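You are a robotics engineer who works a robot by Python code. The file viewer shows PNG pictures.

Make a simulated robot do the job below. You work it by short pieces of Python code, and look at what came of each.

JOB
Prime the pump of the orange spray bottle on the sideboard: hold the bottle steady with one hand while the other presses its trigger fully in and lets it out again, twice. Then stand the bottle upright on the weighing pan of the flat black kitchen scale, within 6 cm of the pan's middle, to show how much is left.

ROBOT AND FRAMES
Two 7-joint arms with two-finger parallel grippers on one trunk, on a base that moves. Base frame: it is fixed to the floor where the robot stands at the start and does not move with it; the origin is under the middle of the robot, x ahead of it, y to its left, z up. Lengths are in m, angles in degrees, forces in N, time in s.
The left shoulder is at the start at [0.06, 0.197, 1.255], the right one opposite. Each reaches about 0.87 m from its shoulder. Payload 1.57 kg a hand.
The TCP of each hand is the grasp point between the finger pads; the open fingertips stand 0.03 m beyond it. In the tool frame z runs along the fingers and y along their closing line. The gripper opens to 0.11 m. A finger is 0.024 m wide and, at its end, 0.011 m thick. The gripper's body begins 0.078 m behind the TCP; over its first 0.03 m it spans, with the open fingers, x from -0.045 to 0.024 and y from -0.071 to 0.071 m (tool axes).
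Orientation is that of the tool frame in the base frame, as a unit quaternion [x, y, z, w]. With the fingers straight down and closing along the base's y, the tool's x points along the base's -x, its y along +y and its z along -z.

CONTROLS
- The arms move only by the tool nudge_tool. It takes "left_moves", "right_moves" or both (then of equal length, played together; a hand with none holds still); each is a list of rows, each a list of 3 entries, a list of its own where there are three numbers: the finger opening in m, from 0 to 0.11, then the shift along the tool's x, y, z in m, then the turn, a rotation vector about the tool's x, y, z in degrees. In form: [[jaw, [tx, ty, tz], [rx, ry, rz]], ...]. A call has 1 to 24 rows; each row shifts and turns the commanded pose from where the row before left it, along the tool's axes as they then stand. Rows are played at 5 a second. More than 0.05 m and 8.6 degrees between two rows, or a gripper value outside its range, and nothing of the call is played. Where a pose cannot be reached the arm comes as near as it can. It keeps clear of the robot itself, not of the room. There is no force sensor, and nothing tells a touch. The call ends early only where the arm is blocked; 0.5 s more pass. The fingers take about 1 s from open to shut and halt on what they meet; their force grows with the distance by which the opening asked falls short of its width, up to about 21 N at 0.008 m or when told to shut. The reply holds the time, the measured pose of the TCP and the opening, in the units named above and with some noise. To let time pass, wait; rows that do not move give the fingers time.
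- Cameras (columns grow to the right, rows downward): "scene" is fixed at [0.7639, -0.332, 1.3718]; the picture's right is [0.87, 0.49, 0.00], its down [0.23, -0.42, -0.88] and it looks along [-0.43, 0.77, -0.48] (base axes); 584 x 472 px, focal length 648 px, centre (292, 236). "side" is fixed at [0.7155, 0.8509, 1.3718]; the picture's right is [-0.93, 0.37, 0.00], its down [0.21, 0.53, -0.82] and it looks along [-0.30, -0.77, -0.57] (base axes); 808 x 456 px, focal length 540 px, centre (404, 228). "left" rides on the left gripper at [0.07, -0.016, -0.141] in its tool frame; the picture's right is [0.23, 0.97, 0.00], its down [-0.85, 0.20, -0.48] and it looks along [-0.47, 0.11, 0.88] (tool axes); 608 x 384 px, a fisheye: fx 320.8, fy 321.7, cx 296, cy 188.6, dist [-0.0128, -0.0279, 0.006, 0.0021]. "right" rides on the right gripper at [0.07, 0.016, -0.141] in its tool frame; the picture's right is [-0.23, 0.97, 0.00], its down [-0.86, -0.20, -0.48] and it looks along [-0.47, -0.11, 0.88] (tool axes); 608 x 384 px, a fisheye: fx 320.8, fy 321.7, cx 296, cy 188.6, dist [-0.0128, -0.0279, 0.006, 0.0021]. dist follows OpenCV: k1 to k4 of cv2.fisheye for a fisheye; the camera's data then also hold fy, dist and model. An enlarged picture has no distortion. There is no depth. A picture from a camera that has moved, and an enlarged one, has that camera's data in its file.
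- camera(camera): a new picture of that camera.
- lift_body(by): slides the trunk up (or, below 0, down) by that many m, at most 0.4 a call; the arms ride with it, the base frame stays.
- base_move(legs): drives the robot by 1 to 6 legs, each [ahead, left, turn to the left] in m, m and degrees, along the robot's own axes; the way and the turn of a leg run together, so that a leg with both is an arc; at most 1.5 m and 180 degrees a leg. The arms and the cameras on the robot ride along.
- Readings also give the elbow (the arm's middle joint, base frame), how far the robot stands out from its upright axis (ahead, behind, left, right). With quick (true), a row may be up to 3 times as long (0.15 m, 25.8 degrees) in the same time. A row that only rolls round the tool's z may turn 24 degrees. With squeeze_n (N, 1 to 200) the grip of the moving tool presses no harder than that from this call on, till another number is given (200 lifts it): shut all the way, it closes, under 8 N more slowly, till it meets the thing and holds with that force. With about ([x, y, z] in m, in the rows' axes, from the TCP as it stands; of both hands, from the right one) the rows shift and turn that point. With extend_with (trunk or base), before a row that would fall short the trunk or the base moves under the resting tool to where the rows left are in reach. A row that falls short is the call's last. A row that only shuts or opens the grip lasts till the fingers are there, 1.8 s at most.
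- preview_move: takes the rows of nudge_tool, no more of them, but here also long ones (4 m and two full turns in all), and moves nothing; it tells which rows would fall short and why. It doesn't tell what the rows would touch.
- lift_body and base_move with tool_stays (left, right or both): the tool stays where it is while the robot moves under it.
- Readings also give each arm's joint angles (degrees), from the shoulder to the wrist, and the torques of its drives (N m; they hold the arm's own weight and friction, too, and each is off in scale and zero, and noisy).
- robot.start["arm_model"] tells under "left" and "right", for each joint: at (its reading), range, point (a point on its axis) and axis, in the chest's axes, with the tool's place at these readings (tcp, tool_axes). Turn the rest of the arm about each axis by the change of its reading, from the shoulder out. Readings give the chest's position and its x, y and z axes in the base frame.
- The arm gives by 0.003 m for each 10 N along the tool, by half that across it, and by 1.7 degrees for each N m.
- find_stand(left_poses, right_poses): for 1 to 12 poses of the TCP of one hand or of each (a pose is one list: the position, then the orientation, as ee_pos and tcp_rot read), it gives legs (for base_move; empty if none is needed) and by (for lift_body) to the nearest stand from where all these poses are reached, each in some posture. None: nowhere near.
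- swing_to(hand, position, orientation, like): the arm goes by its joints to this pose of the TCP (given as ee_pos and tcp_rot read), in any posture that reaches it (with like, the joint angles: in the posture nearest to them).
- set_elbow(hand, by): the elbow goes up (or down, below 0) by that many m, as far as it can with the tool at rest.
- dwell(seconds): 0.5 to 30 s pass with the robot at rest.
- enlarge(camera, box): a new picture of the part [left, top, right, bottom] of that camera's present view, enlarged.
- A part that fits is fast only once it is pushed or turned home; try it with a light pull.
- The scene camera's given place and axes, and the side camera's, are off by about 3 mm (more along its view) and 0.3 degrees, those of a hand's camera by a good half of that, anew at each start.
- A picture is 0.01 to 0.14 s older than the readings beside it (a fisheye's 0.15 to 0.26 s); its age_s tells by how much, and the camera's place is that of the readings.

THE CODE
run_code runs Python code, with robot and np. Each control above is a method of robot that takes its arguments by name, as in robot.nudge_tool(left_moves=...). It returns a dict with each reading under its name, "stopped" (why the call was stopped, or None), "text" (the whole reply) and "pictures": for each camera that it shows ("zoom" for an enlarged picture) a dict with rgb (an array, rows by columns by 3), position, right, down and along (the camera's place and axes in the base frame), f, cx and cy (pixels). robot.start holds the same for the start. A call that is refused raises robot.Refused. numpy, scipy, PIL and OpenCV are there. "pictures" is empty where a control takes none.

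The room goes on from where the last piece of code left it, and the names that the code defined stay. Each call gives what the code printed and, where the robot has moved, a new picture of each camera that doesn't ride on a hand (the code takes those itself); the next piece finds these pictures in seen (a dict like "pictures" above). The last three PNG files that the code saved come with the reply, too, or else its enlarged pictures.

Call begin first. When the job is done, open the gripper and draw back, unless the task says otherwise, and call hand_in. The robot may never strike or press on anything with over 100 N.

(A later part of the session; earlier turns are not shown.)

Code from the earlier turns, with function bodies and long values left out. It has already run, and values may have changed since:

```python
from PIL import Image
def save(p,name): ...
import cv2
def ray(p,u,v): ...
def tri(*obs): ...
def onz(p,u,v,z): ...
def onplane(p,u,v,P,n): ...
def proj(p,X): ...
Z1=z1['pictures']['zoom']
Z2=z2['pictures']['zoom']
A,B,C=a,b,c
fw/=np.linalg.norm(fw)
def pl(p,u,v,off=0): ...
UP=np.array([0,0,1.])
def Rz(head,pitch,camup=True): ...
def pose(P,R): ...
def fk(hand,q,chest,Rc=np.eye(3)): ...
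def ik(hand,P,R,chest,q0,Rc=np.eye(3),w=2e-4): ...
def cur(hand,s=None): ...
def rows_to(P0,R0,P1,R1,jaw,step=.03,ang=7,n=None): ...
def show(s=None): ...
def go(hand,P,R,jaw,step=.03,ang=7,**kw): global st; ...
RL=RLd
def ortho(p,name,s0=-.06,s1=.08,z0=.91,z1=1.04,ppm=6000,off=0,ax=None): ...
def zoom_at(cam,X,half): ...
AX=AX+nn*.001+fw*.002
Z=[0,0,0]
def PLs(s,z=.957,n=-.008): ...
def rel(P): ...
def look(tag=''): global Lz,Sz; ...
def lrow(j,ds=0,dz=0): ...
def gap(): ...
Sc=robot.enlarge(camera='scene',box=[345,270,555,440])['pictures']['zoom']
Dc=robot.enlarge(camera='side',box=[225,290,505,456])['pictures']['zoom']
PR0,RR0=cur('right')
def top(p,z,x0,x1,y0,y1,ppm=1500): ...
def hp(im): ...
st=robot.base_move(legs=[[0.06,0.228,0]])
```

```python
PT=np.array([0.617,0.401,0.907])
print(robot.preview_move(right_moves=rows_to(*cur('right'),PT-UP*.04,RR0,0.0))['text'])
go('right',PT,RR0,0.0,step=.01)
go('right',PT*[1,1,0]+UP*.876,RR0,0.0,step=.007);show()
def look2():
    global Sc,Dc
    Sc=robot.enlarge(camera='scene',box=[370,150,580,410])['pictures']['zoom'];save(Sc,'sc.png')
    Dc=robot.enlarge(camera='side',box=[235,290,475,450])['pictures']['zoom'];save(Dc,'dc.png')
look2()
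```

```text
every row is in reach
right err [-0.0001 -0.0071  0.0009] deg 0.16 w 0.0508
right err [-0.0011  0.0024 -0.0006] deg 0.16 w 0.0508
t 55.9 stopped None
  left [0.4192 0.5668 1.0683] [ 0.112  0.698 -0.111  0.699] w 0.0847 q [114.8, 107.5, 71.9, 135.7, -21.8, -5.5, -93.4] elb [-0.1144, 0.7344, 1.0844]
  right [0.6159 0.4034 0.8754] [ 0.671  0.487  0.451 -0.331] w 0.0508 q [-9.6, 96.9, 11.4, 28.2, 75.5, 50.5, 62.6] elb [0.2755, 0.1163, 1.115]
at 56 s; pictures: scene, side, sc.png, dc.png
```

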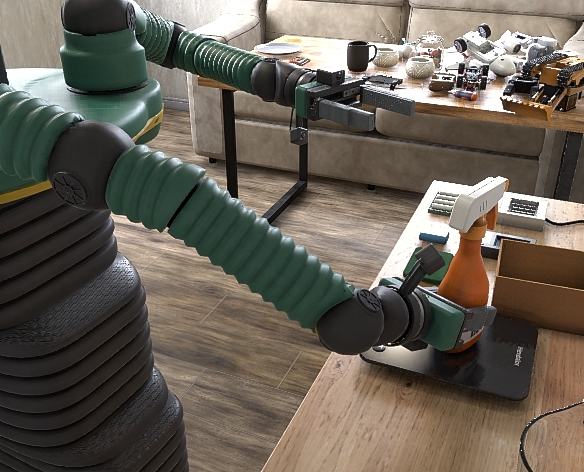

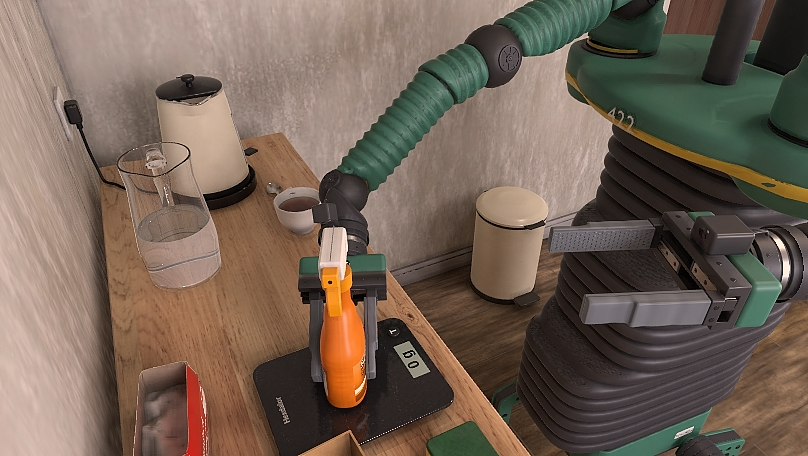

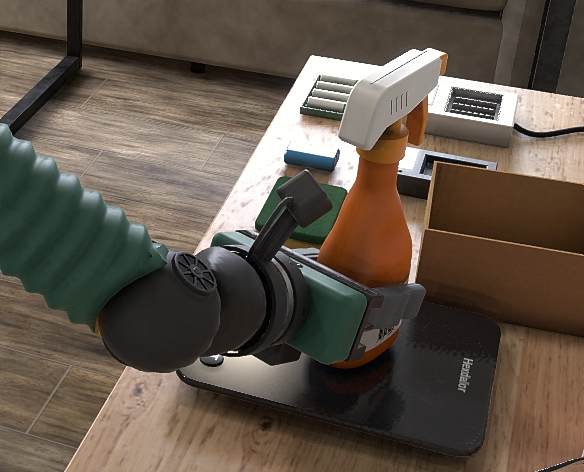

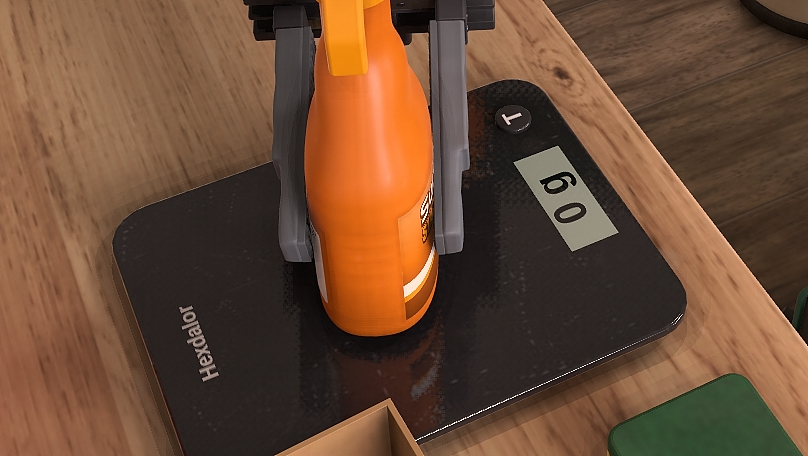

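```python
def rmove(d,jaw=0.0,n=1,hold=1):
    global st
    R=cur('right')[1];v=[float(x) for x in R.inv().apply(np.array(d)/n)]
    st=robot.nudge_tool(right_moves=[[jaw,v,Z]]*n+[[jaw,Z,Z]]*hold)
def disp():
    p=robot.enlarge(camera='side',box=[380,325,445,390])['pictures']['zoom'];return np.rot90(np.asarray(p['rgb'])[:,176:632],1)[::2,::2]
ims=[]
for k in range(2):
    rmove([0,0,-.0025],n=2,hold=2);print(cur('right')[0],st['right_joint torques']);ims.append(disp())
Image.fromarray(np.hstack(ims).astype(np.uint8)).save('d.png')
```

```text
[0.6168 0.4027 0.873 ] [0.57, -22.11, 2.62, -11.57, 2.5, 0.7, -0.01]
[0.6166 0.4035 0.8708] [0.4, -21.4, 2.1, -11.13, 2.18, 0.6, 0.07]
at 58 s; pictures: scene, side, d.png
```

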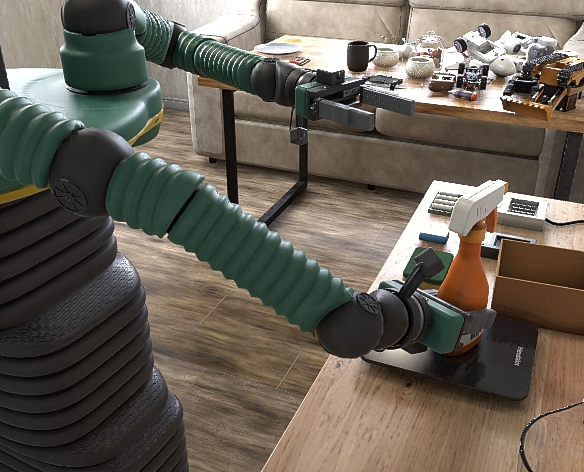

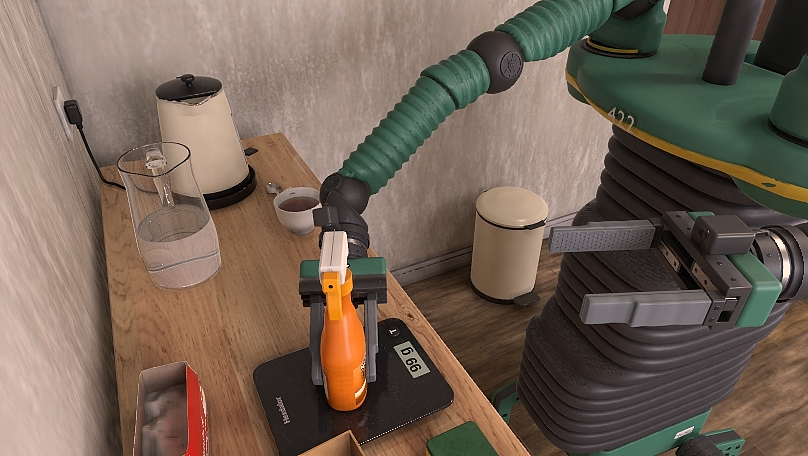

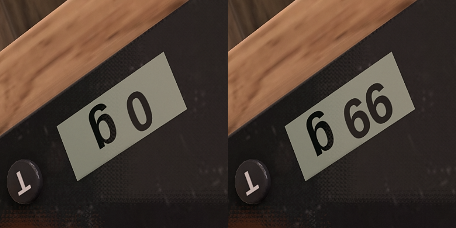

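```python
rmove([0,0,-.001],n=1,hold=2);ims=[disp()];print(cur('right')[0])
st=robot.nudge_tool(right_moves=[[j,Z,Z] for j in (.046,.050,.054,.058,.064,.072,.082,.09,.09)]);show()
st=robot.dwell(seconds=1.0)
ims.append(disp());Image.fromarray(np.rot90(np.hstack(ims),2).astype(np.uint8)).save('d.png')
look2()
```

```text
[0.6166 0.4035 0.8708]
t 61.2 stopped None
  left [0.4186 0.5667 1.0687] [ 0.112  0.698 -0.11   0.699] w 0.0847 q [114.7, 107.5, 71.9, 135.6, -21.8, -5.5, -93.4] elb [-0.1083, 0.7356, 1.0843]
  right [0.6157 0.4027 0.8712] [ 0.671  0.487  0.451 -0.33 ] w 0.0901 q [-10.1, 99.1, 10.9, 24.7, 74.8, 50.9, 64.2] elb [0.2781, 0.1209, 1.1035]
at 62 s; pictures: scene, side, d.png, sc.png, dc.png
```

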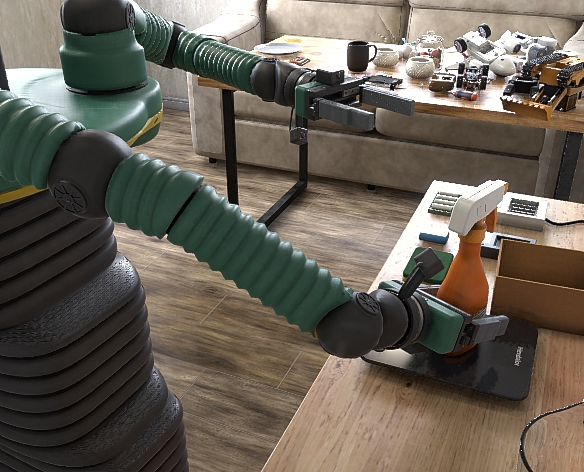

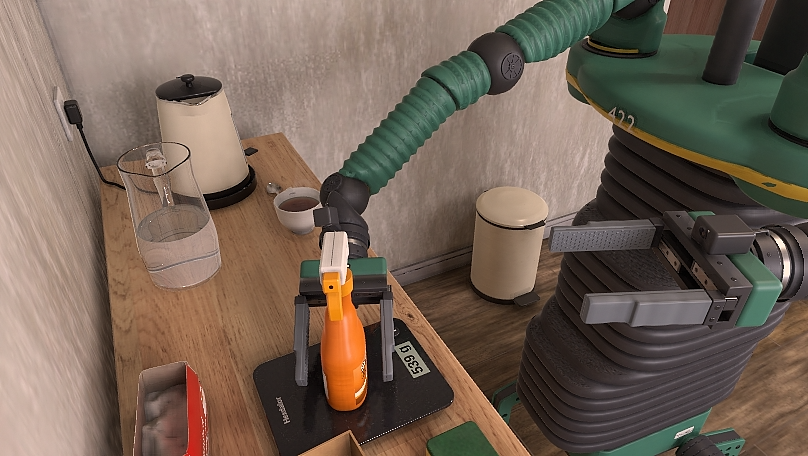

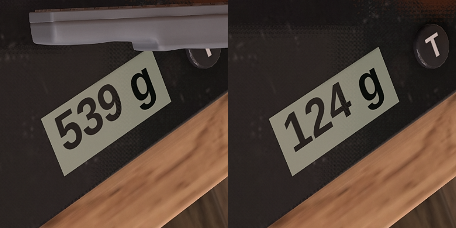

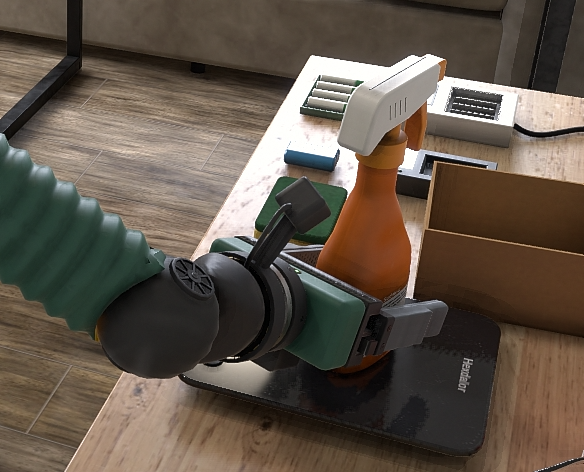

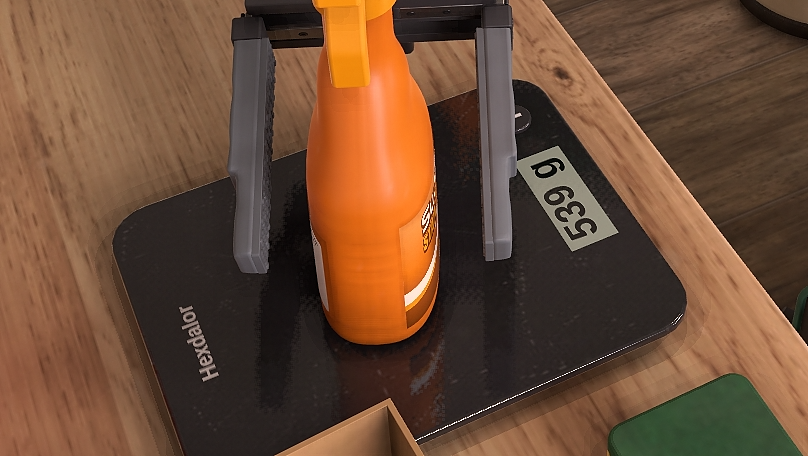

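```python
P,R=cur('right');zt=R.apply([0,0,1])
go('right',P-zt*.13,R,.09,step=.015)
go('right',np.array([0.47,0.22,1.03]),R,.11,step=.025)
st=robot.dwell(seconds=2.0);show()
look2()
Hs=robot.enlarge(camera='scene',box=[430,165,530,255])['pictures']['zoom'];save(Hs,'hs.png')
```

```text
right err [ 0.0002 -0.0008 -0.0019] deg 0.0 w 0.0901
right err [ 0.0012 -0.0004 -0.0023] deg 0.2 w 0.1101
t 69.0 stopped None
  left [0.4186 0.5666 1.0687] [ 0.112  0.698 -0.111  0.699] w 0.0847 q [114.7, 107.7, 71.8, 135.3, -21.9, -5.3, -93.5] elb [-0.1101, 0.7327, 1.0816]
  right [0.471  0.2198 1.0279] [ 0.671  0.487  0.451 -0.33 ] w 0.1101 q [19.4, 47.1, 14.7, 106.4, 81.3, 57.3, 31.1] elb [0.2209, -0.0152, 1.3764]
at 69 s; pictures: scene, side, sc.png, dc.png, hs.png
```

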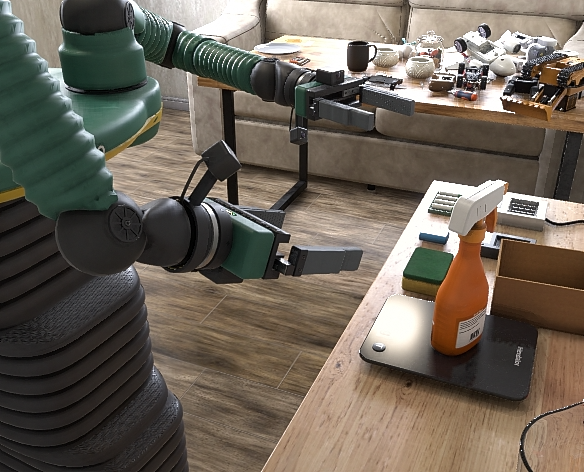

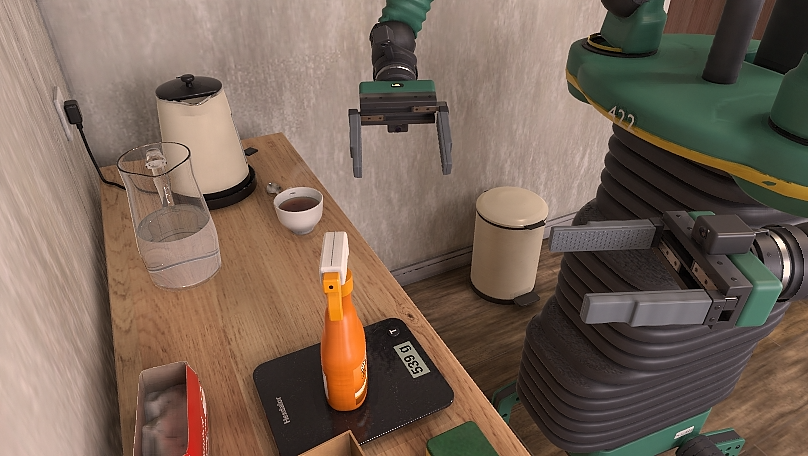

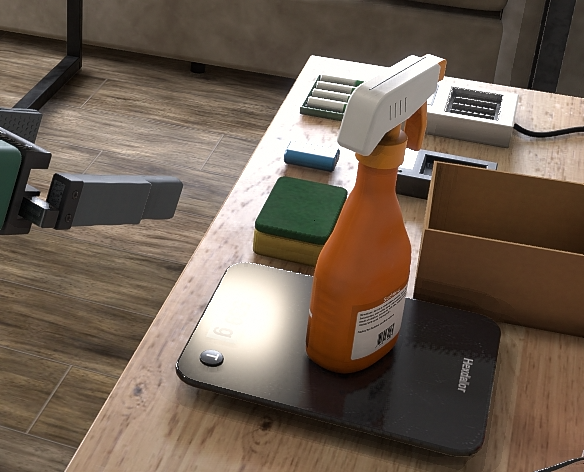

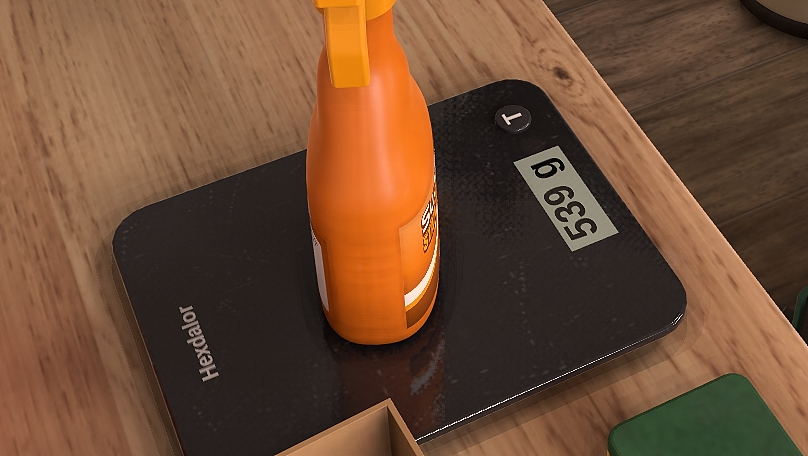

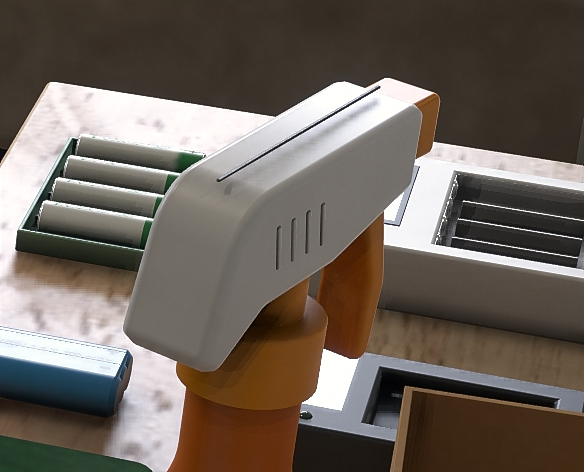

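```python
st=robot.nudge_tool(left_moves=[[.11,[0,0,-.015],Z],[.11,[0,0,-.015],Z],[.11,Z,Z]])
S1=robot.camera(camera='scene')['pictures']['scene'];D1=robot.camera(camera='side')['pictures']['side']
X,e=tri((Sc,378,172),(D1,339,300));print('neck',X,e,'from middle',np.linalg.norm(X[:2]-[.609,.402]))
print('foot',onz(Sc,353,345,.818),onz(Dc,380,308,.818))
show()
```

```text
neck [0.6152 0.4068 0.9668] [0.0029, 0.0029] from middle 0.007814154501149556
foot [0.6136 0.4049 0.818 ] [0.623  0.4223 0.818 ]
t 69.9 stopped None
  left [0.39   0.5759 1.0685] [ 0.111  0.698 -0.112  0.698] w 0.1097 q [121.7, 107.2, 70.3, 137.8, -22.7, -0.9, -93.4] elb [-0.1464, 0.7221, 1.0815]
  right [0.4715 0.2198 1.0275] [ 0.671  0.487  0.451 -0.331] w 0.1101 q [19.4, 47.1, 14.7, 106.3, 81.3, 57.3, 31.1] elb [0.2209, -0.0152, 1.3764]
at 70 s; pictures: scene, side
```

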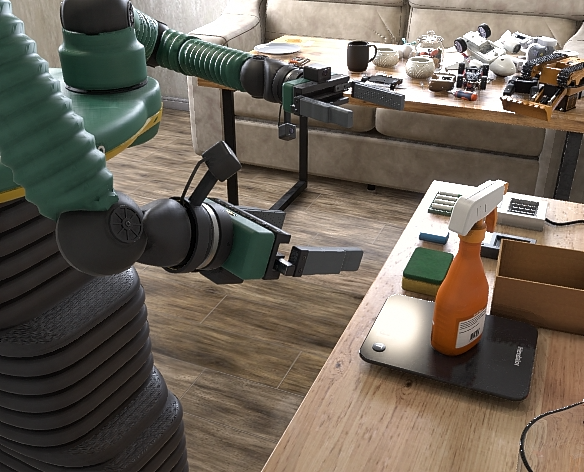

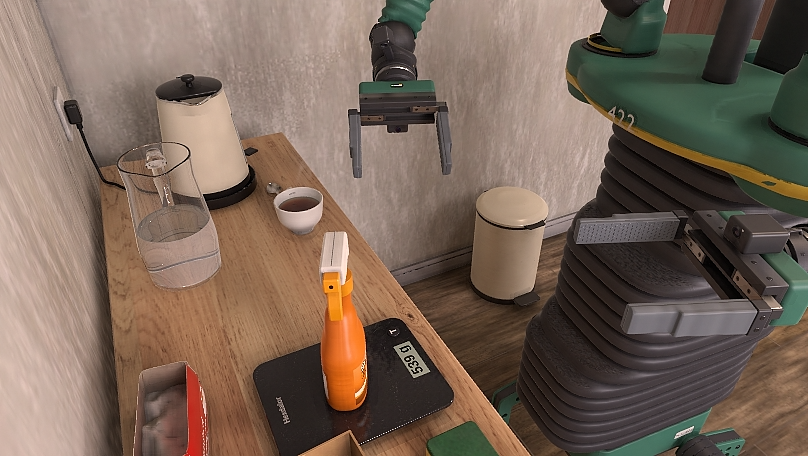

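Request:
hand_in()

```text
Handed in.
```

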